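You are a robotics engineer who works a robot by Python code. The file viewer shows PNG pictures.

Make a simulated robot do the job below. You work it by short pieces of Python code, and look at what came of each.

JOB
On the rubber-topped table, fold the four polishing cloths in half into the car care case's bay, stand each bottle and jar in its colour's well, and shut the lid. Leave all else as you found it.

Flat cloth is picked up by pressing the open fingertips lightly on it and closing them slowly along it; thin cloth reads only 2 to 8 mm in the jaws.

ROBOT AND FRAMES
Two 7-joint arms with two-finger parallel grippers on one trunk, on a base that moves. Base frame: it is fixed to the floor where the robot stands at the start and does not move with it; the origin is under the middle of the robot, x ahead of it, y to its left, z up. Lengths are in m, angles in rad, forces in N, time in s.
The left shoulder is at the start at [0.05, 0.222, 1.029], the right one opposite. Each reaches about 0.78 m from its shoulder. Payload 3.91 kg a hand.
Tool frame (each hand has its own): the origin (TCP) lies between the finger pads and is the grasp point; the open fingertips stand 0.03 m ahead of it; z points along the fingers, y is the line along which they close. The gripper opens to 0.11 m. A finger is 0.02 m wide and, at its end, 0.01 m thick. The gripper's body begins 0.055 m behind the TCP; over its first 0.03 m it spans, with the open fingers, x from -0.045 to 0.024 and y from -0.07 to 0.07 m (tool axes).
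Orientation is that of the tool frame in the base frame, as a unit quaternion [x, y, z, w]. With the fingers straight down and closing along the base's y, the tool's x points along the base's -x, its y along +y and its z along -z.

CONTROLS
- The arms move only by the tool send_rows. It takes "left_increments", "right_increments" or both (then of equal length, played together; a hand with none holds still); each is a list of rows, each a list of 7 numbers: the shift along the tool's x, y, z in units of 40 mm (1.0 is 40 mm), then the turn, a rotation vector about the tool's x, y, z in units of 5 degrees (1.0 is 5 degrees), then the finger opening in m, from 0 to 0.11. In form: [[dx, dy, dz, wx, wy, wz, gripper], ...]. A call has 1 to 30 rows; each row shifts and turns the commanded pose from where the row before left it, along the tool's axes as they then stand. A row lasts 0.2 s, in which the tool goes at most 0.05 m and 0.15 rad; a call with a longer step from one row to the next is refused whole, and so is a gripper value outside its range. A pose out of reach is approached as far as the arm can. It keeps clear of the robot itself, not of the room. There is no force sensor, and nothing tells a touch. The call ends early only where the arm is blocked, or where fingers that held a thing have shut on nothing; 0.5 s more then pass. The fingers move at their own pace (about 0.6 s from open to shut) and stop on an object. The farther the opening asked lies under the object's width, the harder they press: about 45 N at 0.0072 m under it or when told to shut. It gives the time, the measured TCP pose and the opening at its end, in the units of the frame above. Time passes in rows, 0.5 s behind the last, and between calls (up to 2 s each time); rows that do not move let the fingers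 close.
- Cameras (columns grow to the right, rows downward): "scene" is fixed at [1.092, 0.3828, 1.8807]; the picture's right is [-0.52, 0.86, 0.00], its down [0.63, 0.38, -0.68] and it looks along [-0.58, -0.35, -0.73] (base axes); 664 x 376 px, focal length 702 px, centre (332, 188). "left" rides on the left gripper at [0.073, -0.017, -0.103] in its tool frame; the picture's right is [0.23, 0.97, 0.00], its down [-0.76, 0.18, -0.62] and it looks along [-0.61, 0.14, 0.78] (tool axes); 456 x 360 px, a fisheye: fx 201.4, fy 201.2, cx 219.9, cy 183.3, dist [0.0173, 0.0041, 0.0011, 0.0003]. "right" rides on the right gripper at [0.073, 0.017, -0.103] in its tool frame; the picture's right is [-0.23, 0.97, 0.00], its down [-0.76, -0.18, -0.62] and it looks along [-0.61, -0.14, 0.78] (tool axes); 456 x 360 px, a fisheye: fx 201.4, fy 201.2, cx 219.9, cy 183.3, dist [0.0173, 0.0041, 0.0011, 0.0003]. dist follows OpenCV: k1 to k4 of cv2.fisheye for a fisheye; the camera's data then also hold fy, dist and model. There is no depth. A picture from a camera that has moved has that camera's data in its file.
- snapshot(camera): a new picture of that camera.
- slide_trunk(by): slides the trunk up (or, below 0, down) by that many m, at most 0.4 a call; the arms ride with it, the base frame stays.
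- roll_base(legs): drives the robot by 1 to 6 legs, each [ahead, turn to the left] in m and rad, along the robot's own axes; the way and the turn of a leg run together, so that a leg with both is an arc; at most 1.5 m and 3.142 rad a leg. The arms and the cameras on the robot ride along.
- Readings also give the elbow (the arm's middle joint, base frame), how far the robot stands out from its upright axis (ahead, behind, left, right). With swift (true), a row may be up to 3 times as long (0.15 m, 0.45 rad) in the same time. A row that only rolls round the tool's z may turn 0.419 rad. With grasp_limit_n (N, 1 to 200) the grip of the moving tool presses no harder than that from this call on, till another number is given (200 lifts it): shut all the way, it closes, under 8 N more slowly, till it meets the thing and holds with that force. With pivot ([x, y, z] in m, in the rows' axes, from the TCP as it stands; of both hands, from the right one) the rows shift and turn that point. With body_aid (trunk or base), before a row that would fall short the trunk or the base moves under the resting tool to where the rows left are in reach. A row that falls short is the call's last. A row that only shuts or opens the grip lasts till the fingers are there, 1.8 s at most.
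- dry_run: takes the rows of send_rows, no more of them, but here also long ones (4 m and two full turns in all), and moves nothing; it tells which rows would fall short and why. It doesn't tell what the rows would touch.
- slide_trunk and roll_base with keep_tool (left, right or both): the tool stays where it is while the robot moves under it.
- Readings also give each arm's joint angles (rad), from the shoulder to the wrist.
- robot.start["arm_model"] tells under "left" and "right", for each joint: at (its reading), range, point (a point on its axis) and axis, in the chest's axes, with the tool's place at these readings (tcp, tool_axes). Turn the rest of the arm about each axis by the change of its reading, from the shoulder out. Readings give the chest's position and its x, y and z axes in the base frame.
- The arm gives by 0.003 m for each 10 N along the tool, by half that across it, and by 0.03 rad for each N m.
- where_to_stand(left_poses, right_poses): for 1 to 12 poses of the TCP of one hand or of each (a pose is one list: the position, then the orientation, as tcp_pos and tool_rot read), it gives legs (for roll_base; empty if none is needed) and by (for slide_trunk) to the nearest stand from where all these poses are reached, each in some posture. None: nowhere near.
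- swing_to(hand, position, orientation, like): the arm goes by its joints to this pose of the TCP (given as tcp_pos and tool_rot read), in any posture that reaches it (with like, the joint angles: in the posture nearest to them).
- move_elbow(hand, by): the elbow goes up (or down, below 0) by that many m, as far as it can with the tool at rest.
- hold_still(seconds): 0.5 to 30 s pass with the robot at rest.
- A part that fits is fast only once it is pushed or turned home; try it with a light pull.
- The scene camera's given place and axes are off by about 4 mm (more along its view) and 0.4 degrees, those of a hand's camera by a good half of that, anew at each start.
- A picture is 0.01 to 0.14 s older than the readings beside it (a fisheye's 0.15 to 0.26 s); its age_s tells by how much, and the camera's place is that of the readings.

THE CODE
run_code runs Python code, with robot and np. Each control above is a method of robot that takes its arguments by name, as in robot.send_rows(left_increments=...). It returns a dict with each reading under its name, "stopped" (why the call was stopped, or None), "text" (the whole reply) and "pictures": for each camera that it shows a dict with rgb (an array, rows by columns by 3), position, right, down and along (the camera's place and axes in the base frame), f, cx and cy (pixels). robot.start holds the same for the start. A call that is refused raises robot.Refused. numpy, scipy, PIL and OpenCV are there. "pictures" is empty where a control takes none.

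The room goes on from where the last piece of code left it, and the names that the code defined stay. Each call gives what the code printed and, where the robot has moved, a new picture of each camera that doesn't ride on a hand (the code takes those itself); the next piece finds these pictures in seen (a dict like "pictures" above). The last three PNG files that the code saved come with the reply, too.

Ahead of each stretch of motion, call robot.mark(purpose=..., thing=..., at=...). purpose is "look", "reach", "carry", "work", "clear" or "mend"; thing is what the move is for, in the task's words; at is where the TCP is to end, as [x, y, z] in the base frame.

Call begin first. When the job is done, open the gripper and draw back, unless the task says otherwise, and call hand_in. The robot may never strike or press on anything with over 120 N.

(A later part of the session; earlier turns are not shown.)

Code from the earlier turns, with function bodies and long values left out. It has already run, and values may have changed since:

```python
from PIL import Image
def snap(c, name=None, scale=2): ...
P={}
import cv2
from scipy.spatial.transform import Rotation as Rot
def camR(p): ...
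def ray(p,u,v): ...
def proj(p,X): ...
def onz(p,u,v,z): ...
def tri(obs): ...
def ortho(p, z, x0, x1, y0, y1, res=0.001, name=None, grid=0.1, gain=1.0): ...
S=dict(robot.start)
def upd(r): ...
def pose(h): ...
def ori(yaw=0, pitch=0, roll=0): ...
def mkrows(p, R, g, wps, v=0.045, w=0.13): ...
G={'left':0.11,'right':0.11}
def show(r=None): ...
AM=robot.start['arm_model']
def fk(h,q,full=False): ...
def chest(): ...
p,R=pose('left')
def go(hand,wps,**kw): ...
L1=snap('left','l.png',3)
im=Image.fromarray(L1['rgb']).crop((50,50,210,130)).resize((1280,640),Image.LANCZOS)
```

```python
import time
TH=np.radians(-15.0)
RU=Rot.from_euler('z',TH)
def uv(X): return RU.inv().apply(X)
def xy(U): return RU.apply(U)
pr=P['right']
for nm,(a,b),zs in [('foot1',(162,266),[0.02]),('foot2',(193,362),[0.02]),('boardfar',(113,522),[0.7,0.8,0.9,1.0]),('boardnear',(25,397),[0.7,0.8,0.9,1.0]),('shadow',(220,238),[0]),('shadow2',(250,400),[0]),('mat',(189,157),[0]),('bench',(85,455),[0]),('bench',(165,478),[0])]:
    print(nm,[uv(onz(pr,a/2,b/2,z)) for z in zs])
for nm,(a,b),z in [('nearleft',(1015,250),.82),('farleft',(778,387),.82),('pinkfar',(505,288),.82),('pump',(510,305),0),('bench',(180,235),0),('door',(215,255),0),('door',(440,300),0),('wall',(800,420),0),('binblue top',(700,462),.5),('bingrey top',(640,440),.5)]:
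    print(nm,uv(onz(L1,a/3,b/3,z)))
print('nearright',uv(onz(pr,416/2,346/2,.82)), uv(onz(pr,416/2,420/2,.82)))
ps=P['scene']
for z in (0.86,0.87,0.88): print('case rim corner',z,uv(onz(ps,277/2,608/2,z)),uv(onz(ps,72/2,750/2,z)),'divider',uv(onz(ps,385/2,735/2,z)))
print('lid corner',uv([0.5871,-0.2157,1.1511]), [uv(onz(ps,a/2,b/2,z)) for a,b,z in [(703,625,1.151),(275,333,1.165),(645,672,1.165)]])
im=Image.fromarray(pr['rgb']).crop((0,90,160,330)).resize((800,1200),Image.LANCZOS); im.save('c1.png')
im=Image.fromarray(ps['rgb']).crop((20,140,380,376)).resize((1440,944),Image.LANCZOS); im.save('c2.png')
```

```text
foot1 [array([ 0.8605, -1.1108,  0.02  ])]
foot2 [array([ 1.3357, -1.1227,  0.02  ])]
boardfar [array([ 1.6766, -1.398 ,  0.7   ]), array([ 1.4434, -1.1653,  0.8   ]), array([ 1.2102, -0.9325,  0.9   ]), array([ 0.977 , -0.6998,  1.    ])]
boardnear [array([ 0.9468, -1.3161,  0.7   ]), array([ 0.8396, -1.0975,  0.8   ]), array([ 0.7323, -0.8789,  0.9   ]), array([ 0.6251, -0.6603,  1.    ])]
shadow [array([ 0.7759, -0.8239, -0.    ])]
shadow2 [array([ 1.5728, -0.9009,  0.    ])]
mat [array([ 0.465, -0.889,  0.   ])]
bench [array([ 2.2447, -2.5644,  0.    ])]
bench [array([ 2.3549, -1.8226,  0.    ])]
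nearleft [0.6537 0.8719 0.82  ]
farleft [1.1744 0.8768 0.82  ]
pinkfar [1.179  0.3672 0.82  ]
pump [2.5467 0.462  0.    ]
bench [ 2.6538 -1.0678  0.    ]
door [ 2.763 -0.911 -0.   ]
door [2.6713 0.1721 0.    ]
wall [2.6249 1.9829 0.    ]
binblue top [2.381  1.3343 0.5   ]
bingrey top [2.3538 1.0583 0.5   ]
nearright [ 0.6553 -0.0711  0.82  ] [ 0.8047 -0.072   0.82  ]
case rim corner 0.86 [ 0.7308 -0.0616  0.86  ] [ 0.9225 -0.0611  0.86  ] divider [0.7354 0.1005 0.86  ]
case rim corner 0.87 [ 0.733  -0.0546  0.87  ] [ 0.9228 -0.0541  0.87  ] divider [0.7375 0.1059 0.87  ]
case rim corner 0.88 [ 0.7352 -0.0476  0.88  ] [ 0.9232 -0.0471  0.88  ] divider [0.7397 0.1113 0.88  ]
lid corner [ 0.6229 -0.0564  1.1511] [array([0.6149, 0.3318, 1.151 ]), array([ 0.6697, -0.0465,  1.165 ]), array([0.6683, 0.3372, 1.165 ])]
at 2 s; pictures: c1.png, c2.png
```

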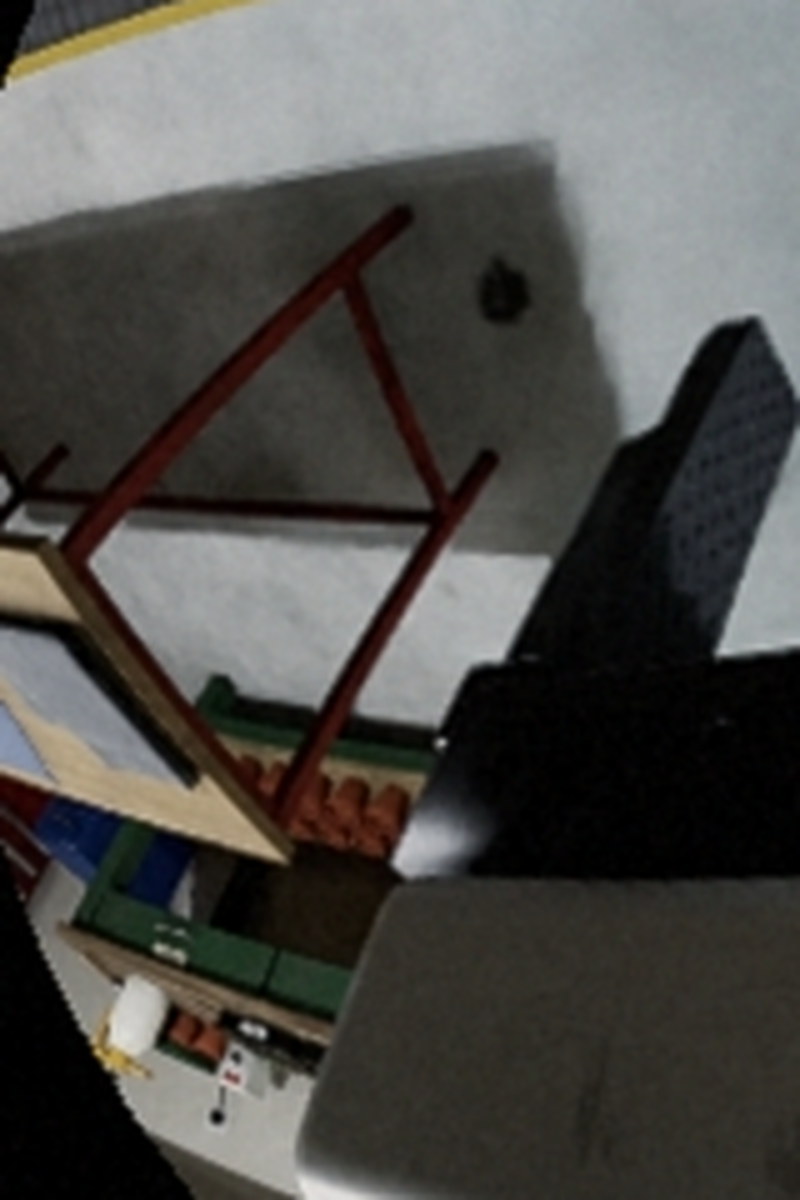

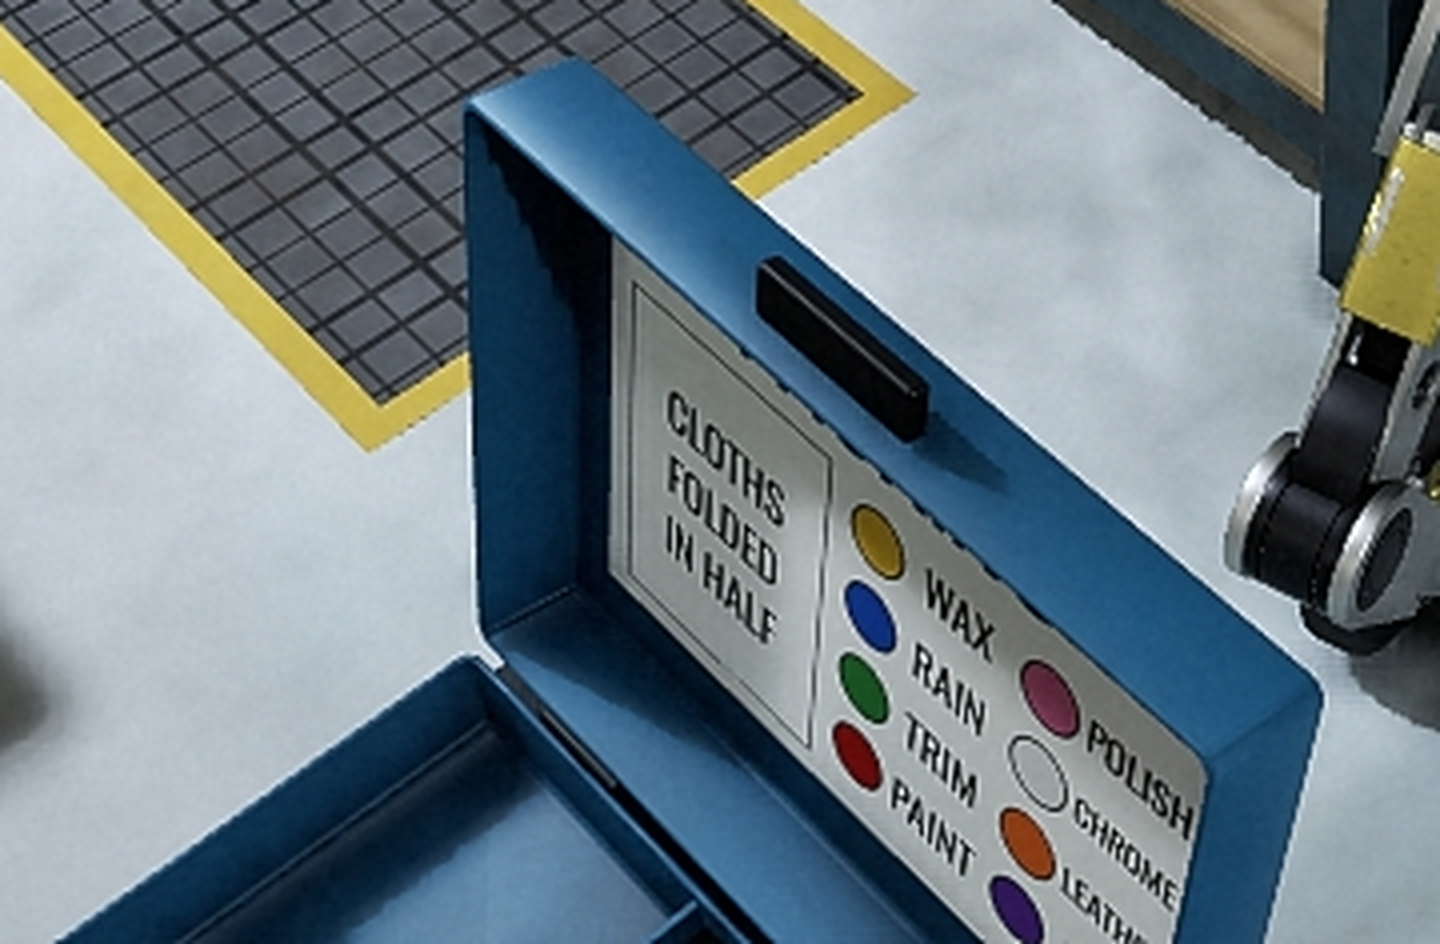

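```python
from scipy.optimize import least_squares
LO=np.array(AM['left']['range'])[:,0]; HI=np.array(AM['left']['range'])[:,1]
def _rod(a,t):
    K=np.array([[0,-a[2],a[1]],[a[2],0,-a[0]],[-a[1],a[0],0]]);return np.eye(3)+np.sin(t)*K+(1-np.cos(t))*K@K
_AX={h:np.array(AM[h]['axis'])/np.linalg.norm(AM[h]['axis'],axis=1)[:,None] for h in AM}
_PT={h:np.array(AM[h]['point']) for h in AM}
def fk(h,q,full=False):
    m=AM[h]; R=np.eye(3); t=np.zeros(3); pts=[];axs=[]
    for i in range(7):
        a=_AX[h][i]; c=_PT[h][i]
        pts.append(R@c+t); axs.append(R@a)
        Ri=_rod(a,q[i]-m['at'][i]); t=t+R@(c-Ri@c); R=R@Ri
    p=R@np.array(m['tcp'])+t; Rt=R@np.array(m['tool_axes']).T
    return (p,Rt,np.array(pts),np.array(axs)) if full else (p,Rt)
QN=np.array([0.6,0.6,0,1.2,0,-1.0,0])
def ik(h,p,R,q0,it=60,pull=0.15):
    q=np.array(q0,float); Rm=R.as_matrix(); mid=(LO+HI)/2; half=(HI-LO)/2
    for k in range(it):
        pp,Rt,pts,axs=fk(h,q,True)
        e=np.r_[p-pp,0.3*cv2.Rodrigues(Rm@Rt.T)[0].ravel()]
        J=np.r_[np.cross(axs,pp-pts).T,0.3*axs.T]
        Ji=J.T@np.linalg.inv(J@J.T+4e-4*np.eye(6))
        dq=Ji@e
        if k<it-15:
            z=(q-mid)/half
            dq+=(np.eye(7)-np.linalg.pinv(J)@J)@(-pull*z**3)
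        n=np.abs(dq).max()
        if n>0.4: dq*=0.4/n
        q=np.clip(q+dq,LO,HI)
    pp,Rt,pts,axs=fk(h,q,True)
    return q,np.linalg.norm(p-pp),np.linalg.norm(cv2.Rodrigues(Rm@Rt.T)[0]),pts[3]
def tochest(base,zc,p,R):
    # base=(u,v,heading deg) in room frame, p,R in room frame
    Rb=Rot.from_euler('z',base[2],degrees=True)
    return Rb.inv().apply(np.array(p)-[base[0],base[1],zc]),Rb.inv()*R
for h,s in(('left',1),('right',-1)):
    for p,o in [([0.36,0.18*s,0.1],ori(0,35)),([0.36,0.18*s,0.05],ori(-40*s,35)),([0.4,0.08*s,-0.2],ori(-90*s,15)),([0.4,0.08*s,0.05],ori(-90*s,15)),([0.52,0.08*s,-0.2],ori(-90*s,15)),([0.52,0.15*s,-0.2],ori(0,15,180)),([0.52,0.15*s,0.0],ori(0,15,180))]:
        q,ep,er,el=ik(h,np.array(p),o,QN)
        print(h,p,np.round(q,2),round(ep,4),round(er,3),np.round(el,2))
print('knees',tri([(P['right'],555/2,12/2),(P['left'],458/2,28/2),(P['scene'],868/2,625/2)]),tri([(P['right'],430/2,28/2),(P['left'],345/2,12/2),(P['scene'],700/2,540/2)]))
```

```text
left [0.36, 0.18, 0.1] [ 2.24  0.87 -1.29  2.09  1.77 -1.83  1.25] 0.0 0.0 [0.21 0.44 0.13]
left [0.36, 0.18, 0.05] [ 1.8   1.08 -0.98  2.18  1.85 -1.6   0.51] 0.0 0.0 [0.2  0.48 0.05]
left [0.4, 0.08, -0.2] [ 1.32  0.67 -1.32  1.95  1.5  -1.47 -0.33] 0.0 0.0 [ 0.29  0.39 -0.06]
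left [0.4, 0.08, 0.05] [ 1.93  0.55 -1.26  1.63  2.04 -1.78 -0.32] 0.0 0.0 [0.29 0.36 0.1 ]
left [0.52, 0.08, -0.2] [ 1.33  0.45 -1.25  1.37  1.48 -1.54 -0.69] 0.0 0.0 [ 0.32  0.33 -0.06]
left [0.52, 0.15, -0.2] [ 0.72 -0.4   0.17  1.65 -0.5  -2.01  2.94] 0.0078 0.027 [ 0.25  0.11 -0.19]
left [0.52, 0.15, 0.0] [ 1.4  -0.4   0.56  1.53 -1.12 -2.01  2.58] 0.1482 0.372 [ 0.33  0.12 -0.03]
right [0.36, -0.18, 0.1] [ 2.23  0.87 -1.29  2.09  1.77 -1.83  1.25] 0.0 0.0 [ 0.21 -0.44  0.13]
right [0.36, -0.18, 0.05] [ 1.8   1.08 -0.98  2.18  1.85 -1.6   0.51] 0.0 0.0 [ 0.2  -0.48  0.05]
right [0.4, -0.08, -0.2] [ 1.32  0.67 -1.32  1.95  1.5  -1.47 -0.33] 0.0 0.0 [ 0.29 -0.39 -0.06]
right [0.4, -0.08, 0.05] [ 1.93  0.55 -1.26  1.63  2.04 -1.78 -0.32] 0.0 0.0 [ 0.29 -0.36  0.1 ]
right [0.52, -0.08, -0.2] [ 1.33  0.45 -1.25  1.37  1.48 -1.54 -0.7 ] 0.0 0.0 [ 0.32 -0.33 -0.06]
right [0.52, -0.15, -0.2] [ 0.72 -0.4   0.16  1.65 -0.5  -2.01  2.94] 0.0079 0.027 [ 0.25 -0.11 -0.19]
right [0.52, -0.15, 0.0] [ 1.39 -0.4   0.56  1.53 -1.12 -2.01  2.58] 0.1484 0.373 [ 0.33 -0.12 -0.03]
knees (array([0.168 , 0.1179, 0.4375]), [1.9190782113969882, 2.482853767810461, 2.6415701952475916]) (array([ 0.1666, -0.1193,  0.4353]), [0.5877630223613391, 0.797572253796772, 1.3926195530281866])
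at 2 s; pictures: none, as the robot has not moved
```

```python
def baseuv():
    x,y,h=S['robot x, y, heading']; U=uv([x,y,0]); return np.array([U[0],U[1],np.degrees(h-TH)])
def simlegs(b,legs):
    u,v,h=b[0],b[1],np.radians(b[2])
    for d,a in legs:
        if abs(a)<1e-6: u+=d*np.cos(h); v+=d*np.sin(h)
        else:
            r=d/a; u+=r*(np.sin(h+a)-np.sin(h)); v+=-r*(np.cos(h+a)-np.cos(h)); h+=a
    return np.array([u,v,np.degrees(h)])
def tcp_after(h,b1):
    b0=baseuv(); p=uv(np.array(S[h+'_tcp_pos']))-[b0[0],b0[1],0]
    return [float(x) for x in xy(Rot.from_euler('z',b1[2]-b0[2],degrees=True).apply(p)+[b1[0],b1[1],0])]
legs=[[0,np.radians(-77)],[0.35,0],[0.53,np.radians(62)],[0.25,0]]
legs=[[float(a),float(b)] for a,b in legs]
b1=simlegs(baseuv(),legs); print(b1)
robot.mark(purpose='reach',thing='polishing cloths',at=tcp_after('left',b1))
r=upd(robot.roll_base(legs=legs)); show(); print(baseuv())
L2=snap('left','l.png',3); R2=snap('right','r.png',3)
```

```text
[ 0.8466 -0.5683  0.0573]
left [ 1.2726 -0.6606  1.3285] [ 0.12   0.932 -0.044  0.339] w 0.11 q [2.435, 0.215, -1.543, 0.344, -1.578, 1.744, -3.009] elb [0.979, -0.565, 1.254]
right [ 1.0015 -1.0003  1.1767] [0.13  0.991 0.001 0.   ] w 0.11 q [2.745, 0.428, -2.171, 1.396, -0.583, 1.813, -2.382] elb [0.754, -1.122, 1.281]
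base [0.6791, -0.7609, -0.264] chest [0.6776, -0.7598, 1.029] out [0.58, 0.29, 0.32, 0.4] t 12.4 stopped None
[ 0.8529 -0.5592 -0.1261]
at 12 s; pictures: scene, l.png, r.png
```

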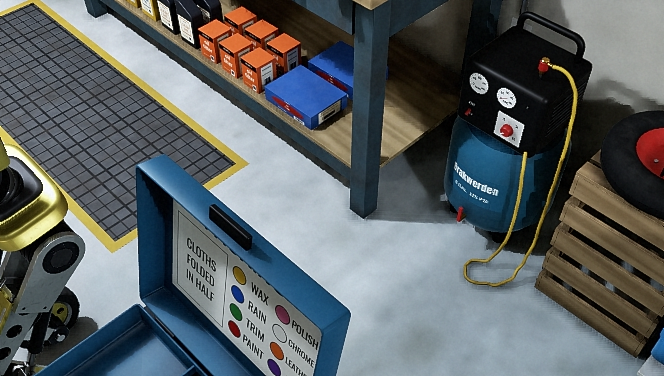

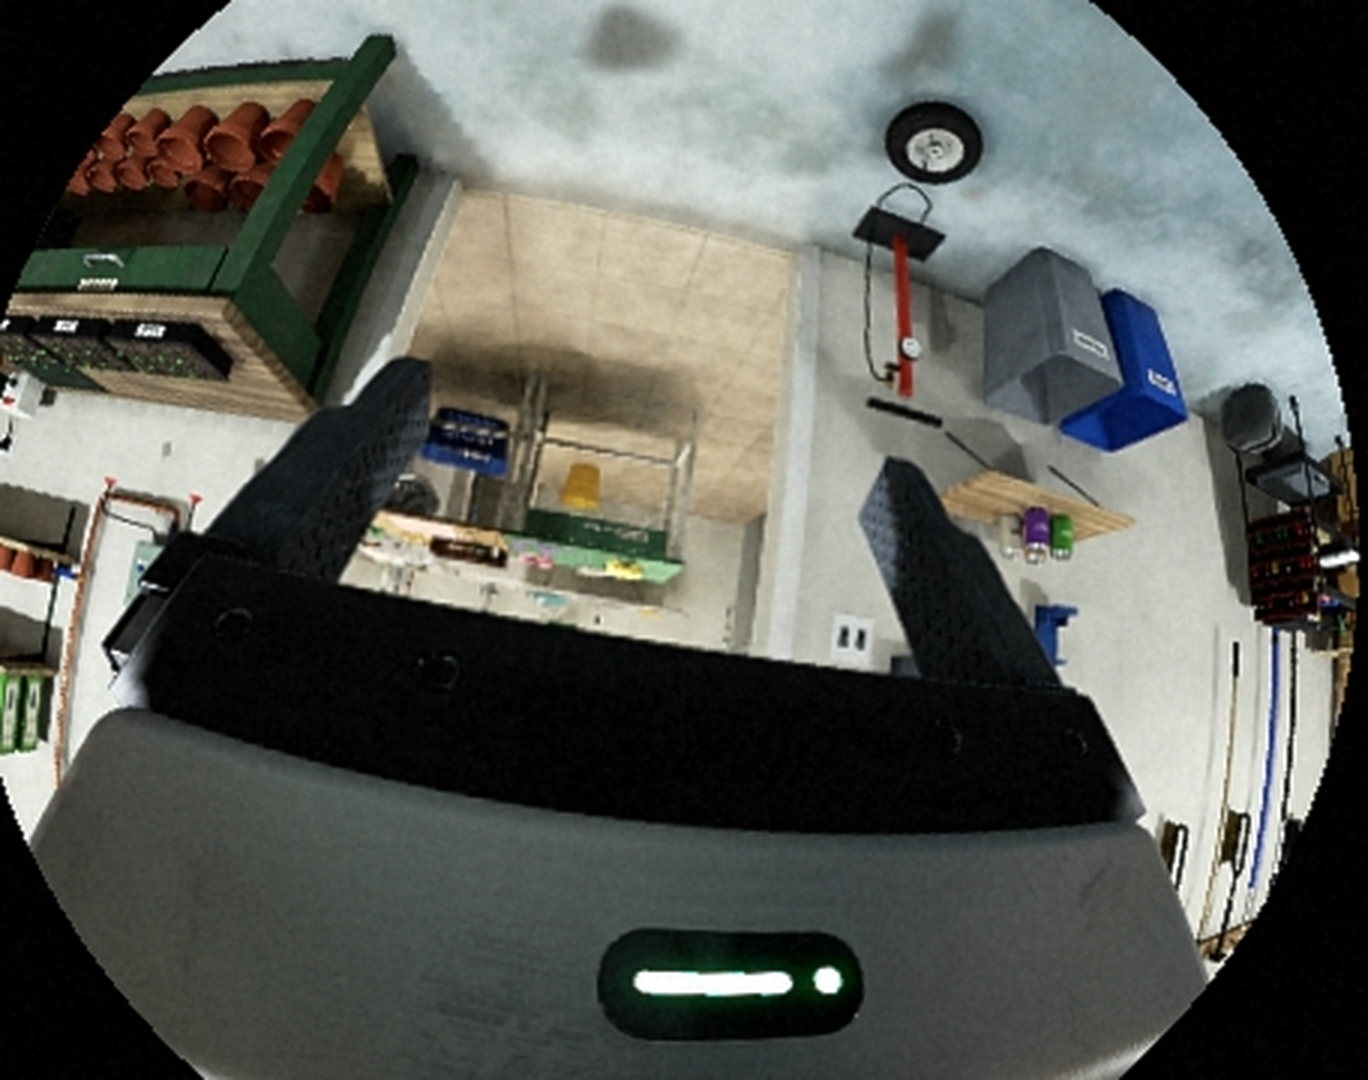

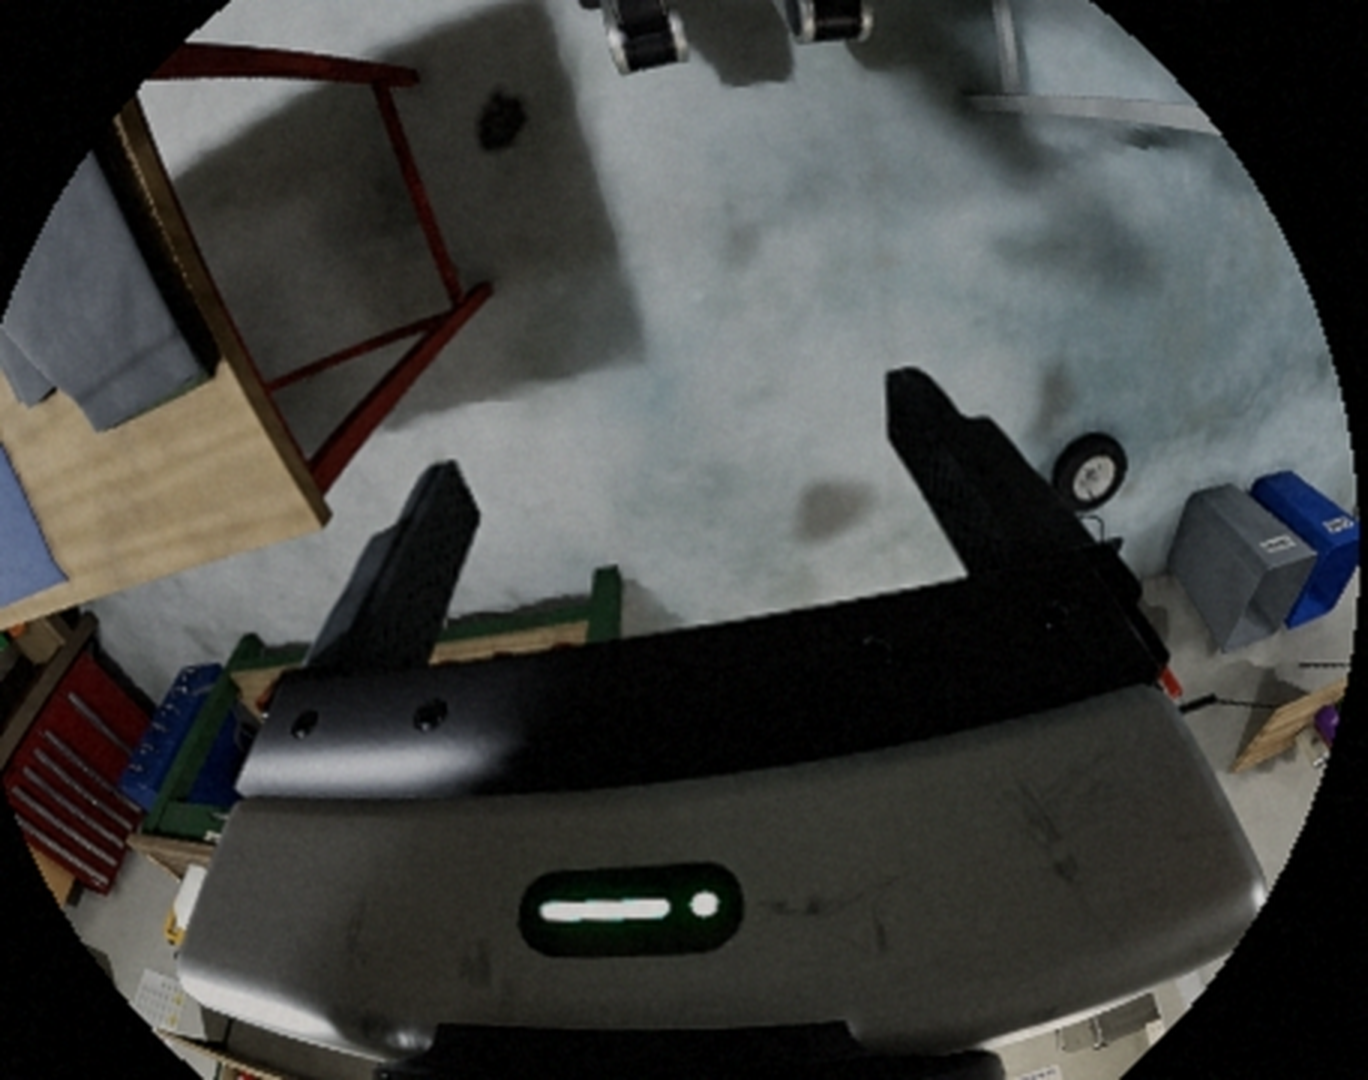

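```python
def room(p):
    q=dict(p)
    for k in('position','right','down','along'): q[k]=uv(np.array(p[k]))
    return q
L2r,R2r,L1r=room(L2),room(R2),room(L1)
ortho(R2r,0.0,0.6,3.0,-1.6,1.6,0.003,'o1.png',0.25,1.2);ortho(L2r,0.0,1.5,3.0,-1.6,1.6,0.003,'o2.png',0.25,1.2);
print('wheel',tri([(L2r,934/3,147/3),(R2r,1097/3,475/3)]))
print('leg foot',onz(R2r,968/3,102/3,0))
print('bin corner',onz(L2r,1043/3,247/3,0), 'bin top',tri([(L2r,1123/3,385/3),(R2r,1315/3,555/3)]))
print('shelf',tri([(L2r,1135/3,520/3),(L1r,660/3,522/3)]))
print('bench top corner',onz(L2r,228/3,298/3,0.85),onz(L2r,385/3,38/3,0))
```

```text
wheel (array([2.0708, 0.2926, 0.1182]), [0.07775484304125047, 0.08109249782994776])
leg foot [ 1.1498 -0.041  -0.    ]
bin corner [2.2971 0.8494 0.    ] bin top (array([2.3031, 1.1116, 0.4013]), [1.0231701515160199, 1.0414467137979933])
shelf (array([2.3636, 1.1955, 0.7866]), [0.2541487963374919, 0.19765331530319874])
bench top corner [ 2.1655 -1.0524  0.85  ] [ 2.1857 -1.0716  0.    ]
at 12 s; pictures: o1.png, o2.png
```

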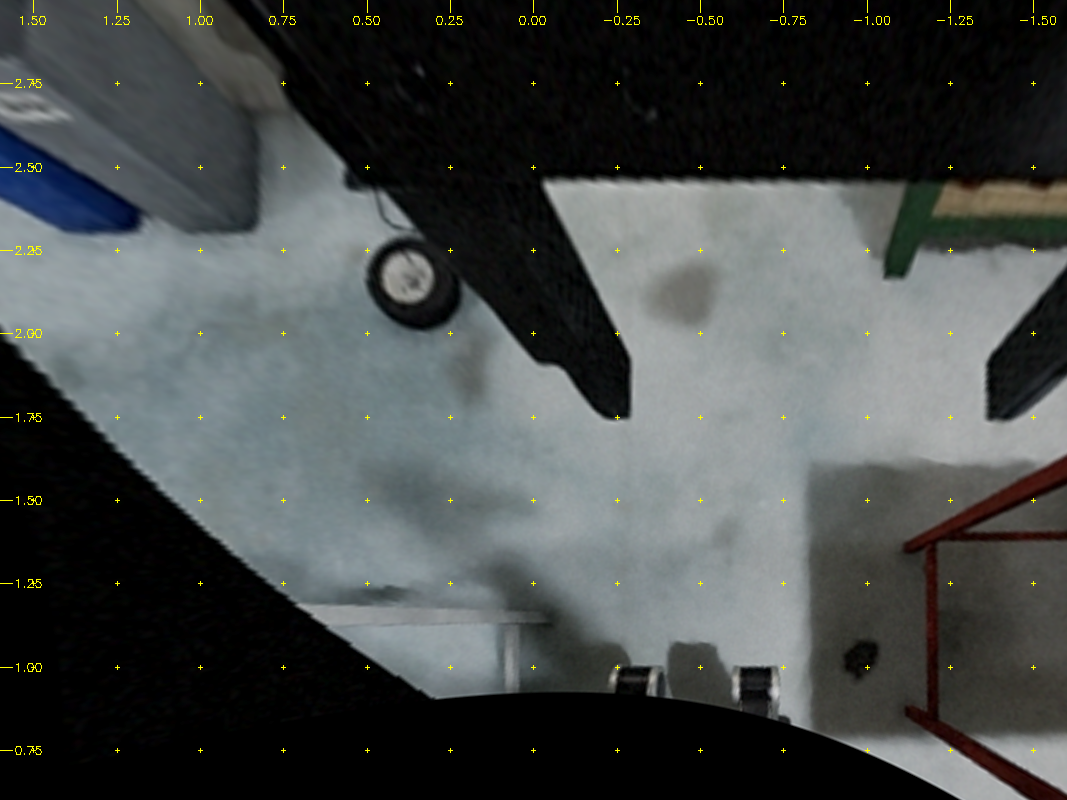

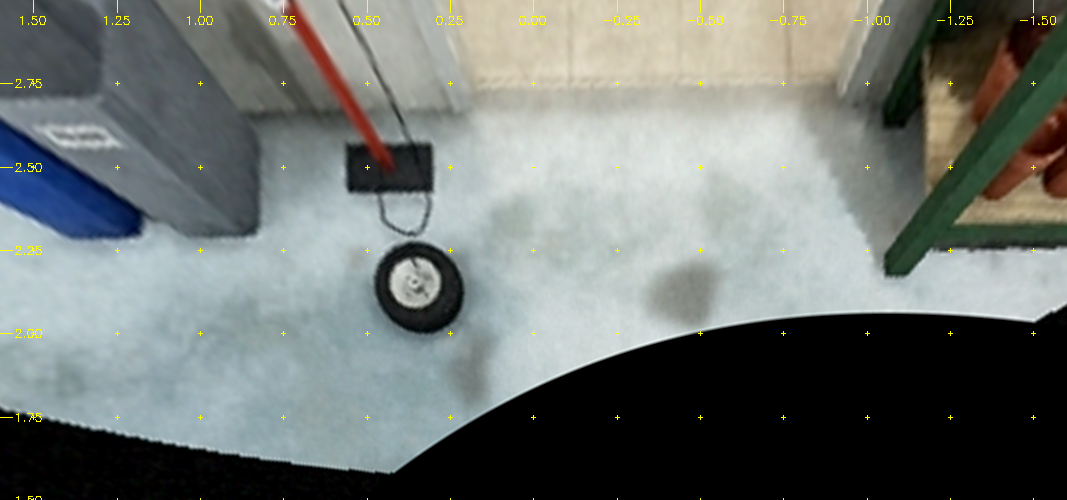

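```python
# robot body size from the first scene picture (symmetric corners)
def sym(p,a,b):
    f=lambda X: np.r_[proj(p,X)-np.array(a)/2,proj(p,X*[1,-1,1])-np.array(b)/2]
    r=least_squares(f,[0.1,0.1,0.8]); return r.x,r.fun
print('plate',sym(P['scene'],(995,335),(780,250)))
print('thigh top',sym(P['scene'],(950,425),(760,352)))
print('wheel',onz(P['scene'],965/2,655/2,0.13),onz(P['scene'],935/2,712/2,0.06))
b0=baseuv()
legs=[[1.14-b0[0],0.0],[0.44*np.pi/2,np.pi/2-np.radians(b0[2])],[0.74,0.0],[0.0,np.pi/2]]
legs=[[float(a),float(b)] for a,b in legs]
b1=simlegs(b0,legs); print(b1)
robot.mark(purpose='reach',thing='polishing cloths',at=tcp_after('left',b1))
r=upd(robot.roll_base(legs=legs)); show(); print(baseuv())
L3=room(snap('left','l.png',3)); R3=room(snap('right','r.png',3))
```

```text
plate (array([-0.0266,  0.1344,  0.771 ]), array([ 0.0215, -0.0547, -0.0229,  0.058 ]))
thigh top (array([0.0313, 0.1215, 0.6626]), array([-0.6655,  1.5687,  0.7009, -1.6522]))
wheel [-0.0478  0.1984  0.13  ] [0.0173 0.1911 0.06  ]
[  1.5804   0.6195 180.    ]
left [1.0845 0.0776 1.3288] [ 0.933 -0.115 -0.339 -0.042] w 0.11 q [2.435, 0.213, -1.543, 0.337, -1.578, 1.744, -3.012] elb [1.379, -0.013, 1.254]
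right [1.3505 0.4209 1.177 ] [ 0.992 -0.124 -0.001  0.001] w 0.11 q [2.742, 0.428, -2.168, 1.393, -0.585, 1.815, -2.381] elb [1.596, 0.546, 1.281]
base [1.6778, 0.1854, 2.895] chest [1.6782, 0.1849, 1.029] out [0.58, 0.29, 0.32, 0.4] t 25.7 stopped None
[  1.5726   0.6133 180.8713]
at 26 s; pictures: scene, l.png, r.png
```

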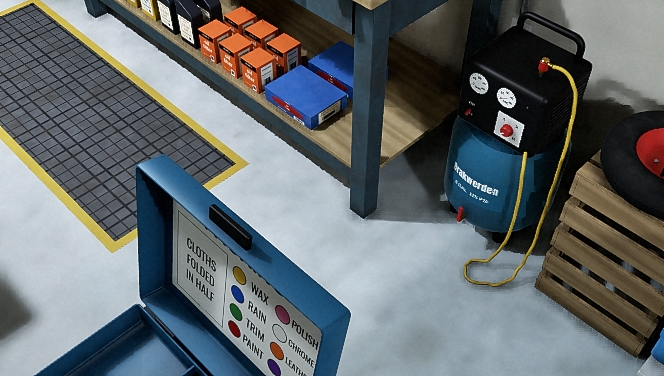

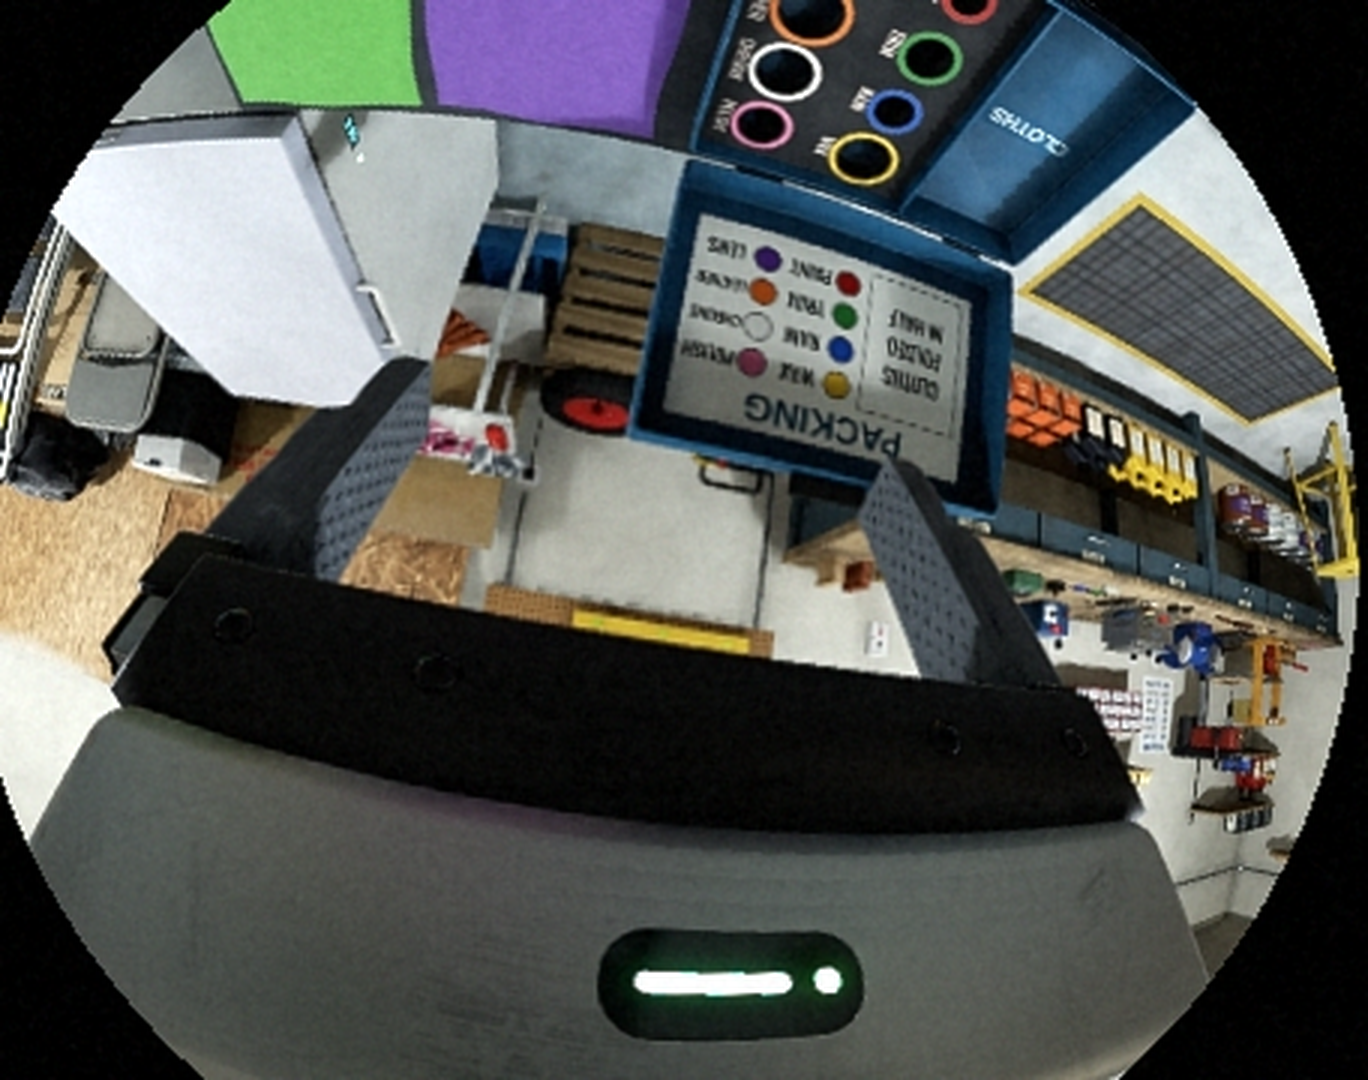

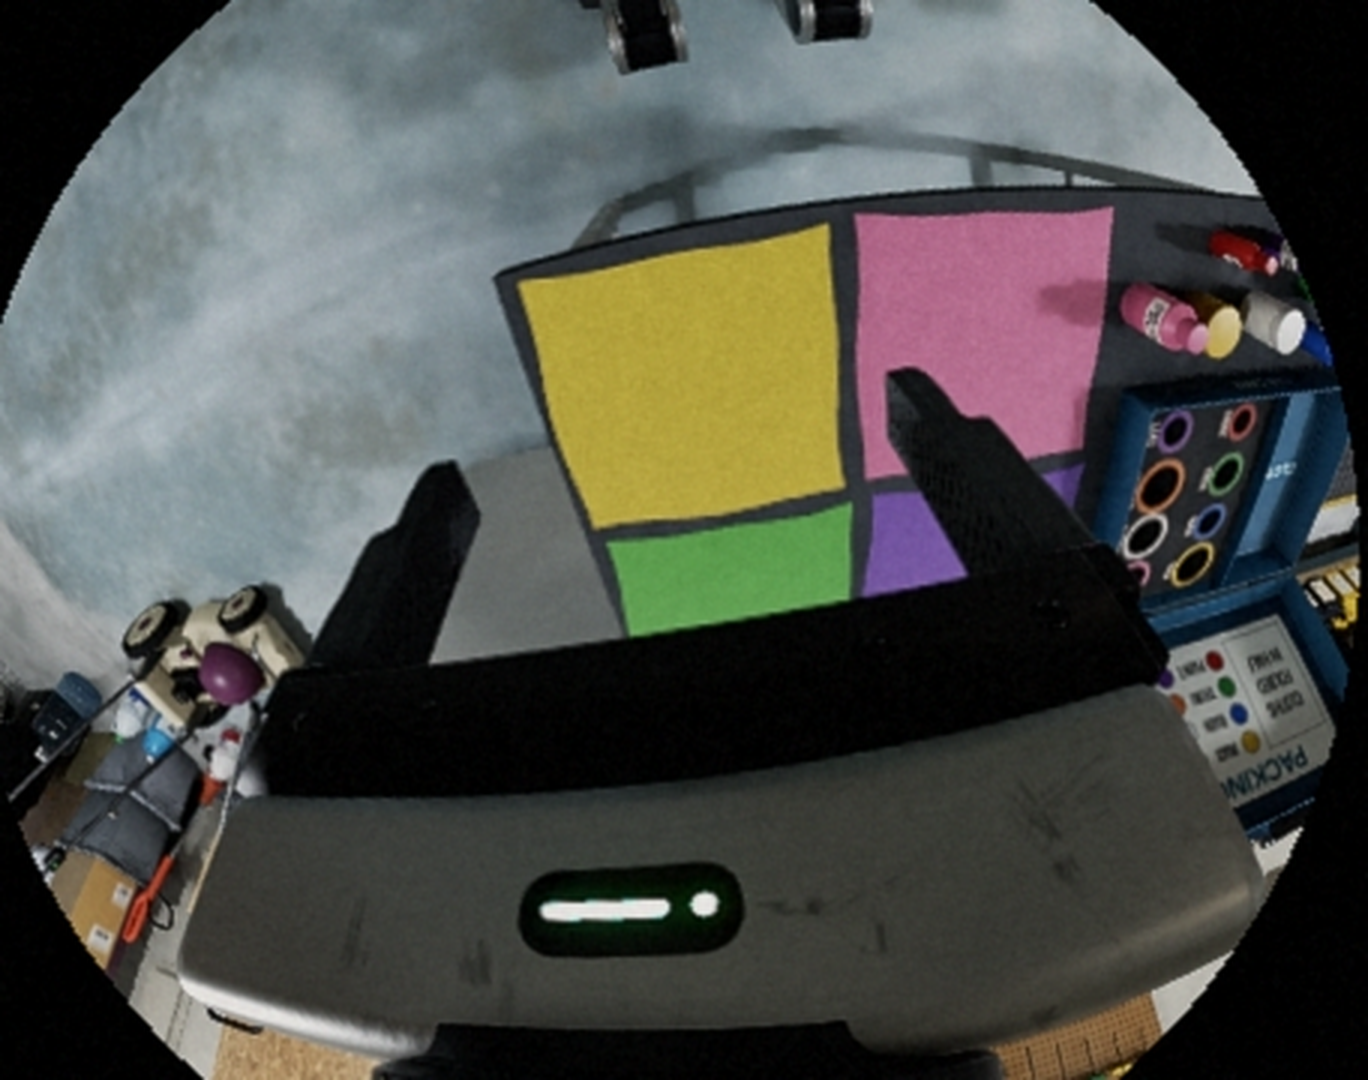

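```python
SC=room(P['scene'])
def T(name,*obs,s=3):
    X,e=tri([(p,a/s-0.5+0.5/s,b/s-0.5+0.5/s) for p,a,b in obs]); print(name,X,np.round(e,1)); return X
T('yellow front-left',(R3,518,284),(L1r,777,384))
T('yellow front-right',(R3,829,224),(L1r,660,337))
T('yellow back-right',(R3,844,487),(L1r,733,265))
T('yellow back-left',(R3,595,528),(L1r,865,329))
T('pink front-left',(R3,855,215),(L1r,647,333))
T('pink front-right',(R3,1113,207),(L1r,505,288))
T('green back left',(L3,243,102),(L1r,1002,253))
T('green back right',(L3,420,105),(L1r,860,150))
T('purple back left',(L3,438,105),(L1r,838,143))
T('purple back right',(L3,654,137),(L1r,630,33))
T('well yellow',(L3,864,158),(R3,1193,564))
T('well blue',(L3,894,111),(R3,1211,521))
T('well green',(L3,929,61),(R3,1225,473))
T('well white',(L3,785,71),(R3,1145,535))
T('card red',(L3,846,283),(R3,1214,661),(SC,469*1.5,657*1.5))
T('card yellow',(L3,835,384),(R3,1251,742),(SC,479*1.5,550*1.5))
T('case back corner',(L3,1012,263),(SC,277*1.5,608*1.5))
T('lid top corner bay side',(L3,995,515),(SC,275*1.5,333*1.5))
T('lid top corner well side',(L3,630,438),(SC,645*1.5,672*1.5))
T('pink top',(R3,1197,340),(L1r,479,294))
T('red top',(R3,1273,266),(L1r,409,289))
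ortho(R3,0.82,0.6,1.25,-0.15,0.95,0.001,'o1.png',0.05,1.3);ortho(L3,0.86,0.6,1.25,-0.15,0.95,0.001,'o2.png',0.05,1.3);
```

```text
yellow front-left [1.1849 0.8752 0.8063] [1.3 0.6]
yellow front-right [1.1826 0.6313 0.8099] [2.  0.9]
yellow back-right [0.9409 0.6336 0.8111] [0.1 0. ]
yellow back-left [0.9411 0.8756 0.8057] [0.4 0.3]
pink front-left [1.1872 0.6092 0.8085] [1.8 0.9]
pink front-right [1.1869 0.365  0.8139] [0.2 0.1]
green back left [0.6808 0.8847 0.8042] [1.1 1.1]
green back right [0.6818 0.6408 0.8061] [1.1 1.2]
purple back left [0.6875 0.6158 0.8099] [1.4 1.5]
purple back right [0.6863 0.3723 0.8069] [0.8 0.9]
well yellow [0.777  0.1727 0.8541] [0.8 0.7]
well blue [0.8473 0.1757 0.8585] [0.7 0.6]
well green [0.9092 0.1723 0.8521] [0.5 0.4]
well white [0.8436 0.2804 0.8534] [0.6 0.5]
card red [0.6645 0.1351 0.9312] [1.6 0.5 3.4]
card yellow [0.639  0.1337 1.0474] [1.6 0.7 3.4]
case back corner [ 0.7304 -0.0578  0.8584] [1.4 2.8]
lid top corner bay side [ 0.6644 -0.0567  1.1527] [0.7 1.5]
lid top corner well side [0.6686 0.3369 1.1656] [0.1 0.1]
pink top [1.0932 0.3283 0.899 ] [0.8 0.5]
red top [1.1556 0.225  0.8863] [1.  0.6]
at 26 s; pictures: o1.png, o2.png
```

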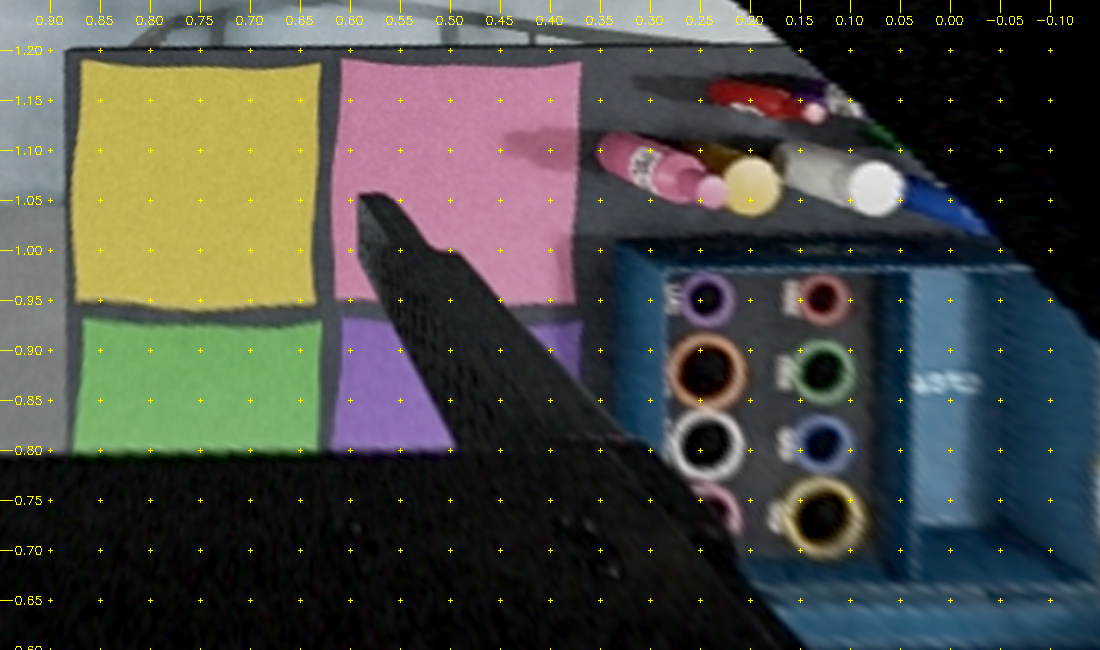

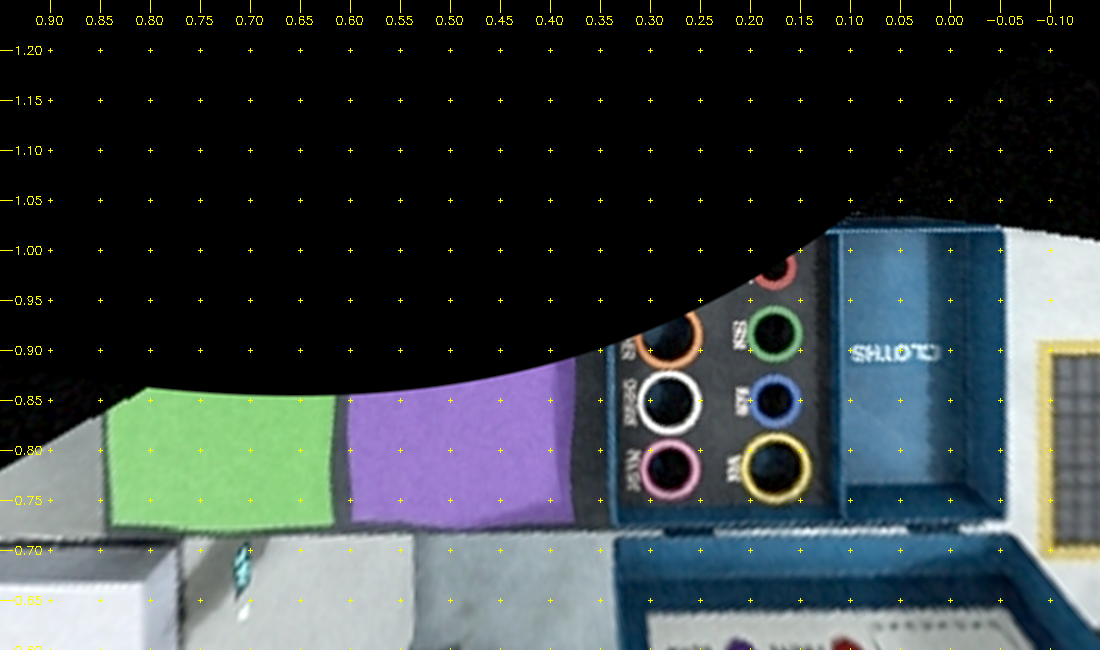

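```python
TIP=0.03
def pair(c,psi,rho=0,sp=0.16,pitch=0):
    # c: midpoint of fingertips (room frame); psi: direction right->left hand; rho: fingers swing toward (d x up) side
    d=np.array([np.cos(np.radians(psi)),np.sin(np.radians(psi)),0]); up=np.array([0,0,1.])
    side=np.cross(d,up)
    z=-up*np.cos(np.radians(rho))+side*np.sin(np.radians(rho))
    out={}
    for h,s in(('left',1),('right',-1)):
        x=s*d; y=np.cross(z,x); R=Rot.from_matrix(np.stack([x,y,z],1))
        R=R*Rot.from_euler('y',-s*pitch,degrees=True)
        out[h]=(np.array(c)+s*d*sp/2-TIP*R.apply([0,0,1]),R)
    return out
QP=np.array([1.32,0.67,-1.32,1.9,1.5,-1.47,-0.33])
def evalp(base,zc,pp,verbose=True,seed=None):
    res={}
    for h in pp:
        p,R=tochest(base,zc,*pp[h])
        q,ep,er,el=ik(h,p,R,QP if seed is None else seed[h])
        mg=np.minimum(q-LO,HI-q)
        res[h]=q
        if verbose: print('   ',h,np.round(q,2),'err %.3f %.2f'%(ep,er),'margin %.2f(j%d)'%(mg.min(),mg.argmin()+1),'elb',np.round(el,2))
    return res
zt=0.805
for zc in (1.03,1.11):
  print('zc',zc)
  for nm,base,c,psi,rho in [
    ('green',(1.35,0.66,172),(0.803,0.76,zt),-90,0),('green up',(1.35,0.66,172),(0.9,0.73,zt+.22),-90,0),
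    ('purple',(1.37,0.28,168),(0.81,0.494,zt),-90,0),('pink',(1.37,0.28,160),(1.065,0.487,zt),-90,0),('pink up',(1.37,0.28,160),(1.0,0.45,zt+.22),-90,0),
    ('yellow',(1.37,0.28,142),(1.063,0.753,zt),-90,0),
    ('over bay',(1.37,0.28,228),(0.90,-0.03,zt+.22),0,10),('touch',(1.37,0.28,228),(0.88,-0.045,zt+.13),0,15),('laid',(1.37,0.28,228),(0.88,0.06,zt+.02),0,15)]:
    print(nm); evalp(base,zc,pair(c,psi,rho))
```

```text
zc 1.03
green
    left [ 1.49  0.21 -1.44  1.09  1.45 -1.63 -0.56] err 0.000 0.00 margin 0.37(j6) elb [ 0.34  0.26 -0.02]
    right [ 1.48  0.27 -1.41  1.02  1.43 -1.64 -0.97] err 0.000 0.00 margin 0.36(j6) elb [ 0.34 -0.28 -0.02]
green up
    left [ 2.    0.36 -1.47  1.4   1.94 -1.88 -0.31] err 0.000 0.00 margin 0.13(j6) elb [0.31 0.31 0.12]
    right [ 1.99  0.36 -1.47  1.31  1.9  -1.9  -0.68] err 0.000 0.00 margin 0.11(j6) elb [ 0.31 -0.31  0.12]
purple
    left [ 1.48 -0.18 -1.27  0.51  1.25 -1.65 -0.69] err 0.000 0.00 margin 0.22(j2) elb [ 0.34  0.15 -0.02]
    right [ 1.47  0.26 -1.3   0.73  1.32 -1.66 -1.33] err 0.000 0.00 margin 0.35(j6) elb [ 0.34 -0.28 -0.02]
pink
    left [ 1.62  0.24 -1.63  1.93  1.6  -1.51  0.47] err 0.000 0.00 margin 0.50(j6) elb [0.34 0.27 0.01]
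    right [ 1.52  0.83 -1.53  2.04  1.54 -1.59 -0.71] err 0.000 0.00 margin 0.42(j6) elb [ 0.27 -0.43 -0.01]
pink up
    left [ 2.04  0.36 -1.43  1.62  2.04 -1.83  0.14] err 0.000 0.00 margin 0.18(j6) elb [0.3  0.31 0.13]
    right [ 2.01  0.48 -1.47  1.51  1.96 -1.89 -0.81] err 0.000 0.00 margin 0.12(j6) elb [ 0.3  -0.34  0.12]
yellow
    left [ 1.49 -0.27 -1.43  0.82  1.4  -1.64  0.17] err 0.000 0.00 margin 0.13(j2) elb [ 0.33  0.12 -0.02]
    right [ 1.47  0.53 -1.37  1.    1.41 -1.65 -1.78] err 0.000 0.00 margin 0.36(j6) elb [ 0.32 -0.36 -0.02]
over bay
    left [ 1.97 -0.32 -1.37  0.63  1.57 -1.94  0.11] err 0.000 0.00 margin 0.07(j6) elb [0.3  0.11 0.11]
    right [ 1.86  0.35 -1.28  0.73  1.52 -1.86 -1.89] err 0.000 0.00 margin 0.14(j6) elb [ 0.32 -0.31  0.09]
touch
    left [ 1.79 -0.31 -1.46  0.74  1.42 -1.81  0.18] err 0.000 0.00 margin 0.09(j2) elb [0.32 0.11 0.06]
    right [ 1.65  0.47 -1.24  0.91  1.47 -1.65 -1.86] err 0.000 0.00 margin 0.36(j6) elb [ 0.32 -0.34  0.03]
laid
    left [ 1.59 -0.4  -1.56  0.92  1.35 -1.71  0.5 ] err 0.013 0.02 margin 0.00(j2) elb [0.32 0.09 0.  ]
    right [ 1.37  0.9  -1.24  1.47  1.48 -1.47 -1.77] err 0.000 0.00 margin 0.54(j6) elb [ 0.25 -0.44 -0.03]
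zc 1.11
green
    left [ 1.32  0.18 -1.41  1.04  1.3  -1.54 -0.59] err 0.000 0.00 margin 0.47(j6) elb [ 0.34  0.26 -0.07]
    right [ 1.31  0.24 -1.37  0.97  1.29 -1.54 -1.01] err 0.000 0.00 margin 0.47(j6) elb [ 0.34 -0.27 -0.07]
green up
    left [ 1.85  0.42 -1.51  1.57  1.83 -1.75 -0.25] err 0.000 0.00 margin 0.26(j6) elb [0.32 0.33 0.08]
    right [ 1.84  0.43 -1.5   1.49  1.8  -1.77 -0.62] err 0.000 0.00 margin 0.24(j6) elb [ 0.32 -0.33  0.07]
purple
    left [ 1.34 -0.25 -1.2   0.38  1.09 -1.51 -0.77] err 0.000 0.00 margin 0.16(j2) elb [ 0.33  0.13 -0.06]
    right [ 1.32  0.21 -1.25  0.65  1.21 -1.53 -1.38] err 0.000 0.00 margin 0.47(j6) elb [ 0.34 -0.27 -0.07]
pink
    left [ 1.39  0.23 -1.68  1.88  1.36 -1.48  0.45] err 0.000 0.00 margin 0.53(j6) elb [ 0.34  0.27 -0.05]
    right [ 1.28  0.81 -1.52  2.    1.32 -1.51 -0.73] err 0.000 0.00 margin 0.50(j6) elb [ 0.26 -0.42 -0.06]
pink up
    left [ 1.9   0.4  -1.49  1.79  1.91 -1.7   0.2 ] err 0.000 0.00 margin 0.31(j6) elb [0.32 0.32 0.09]
    right [ 1.86  0.55 -1.51  1.67  1.84 -1.76 -0.76] err 0.000 0.00 margin 0.25(j6) elb [ 0.3  -0.36  0.08]
yellow
    left [ 1.3  -0.3  -1.41  0.75  1.22 -1.54  0.12] err 0.000 0.00 margin 0.10(j2) elb [ 0.32  0.12 -0.07]
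    right [ 1.3   0.5  -1.32  0.94  1.31 -1.53 -1.81] err 0.000 0.00 margin 0.48(j6) elb [ 0.31 -0.35 -0.07]
over bay
    left [ 1.83 -0.21 -1.48  0.9   1.58 -1.8   0.27] err 0.000 0.00 margin 0.19(j2) elb [0.33 0.14 0.08]
    right [ 1.7   0.47 -1.31  0.97  1.53 -1.73 -1.79] err 0.000 0.00 margin 0.28(j6) elb [ 0.32 -0.34  0.04]
touch
    left [ 1.63 -0.26 -1.51  0.86  1.33 -1.71  0.26] err 0.000 0.00 margin 0.14(j2) elb [0.33 0.13 0.02]
    right [ 1.48  0.51 -1.24  1.01  1.42 -1.52 -1.84] err 0.000 0.00 margin 0.48(j6) elb [ 0.32 -0.35 -0.02]
laid
    left [ 1.36 -0.4  -1.56  0.88  1.13 -1.65  0.48] err 0.020 0.03 margin 0.00(j2) elb [ 0.31  0.09 -0.06]
    right [ 1.18  0.88 -1.21  1.44  1.38 -1.33 -1.8 ] err 0.000 0.00 margin 0.68(j6) elb [ 0.24 -0.44 -0.07]
at 26 s; pictures: none, as the robot has not moved
```

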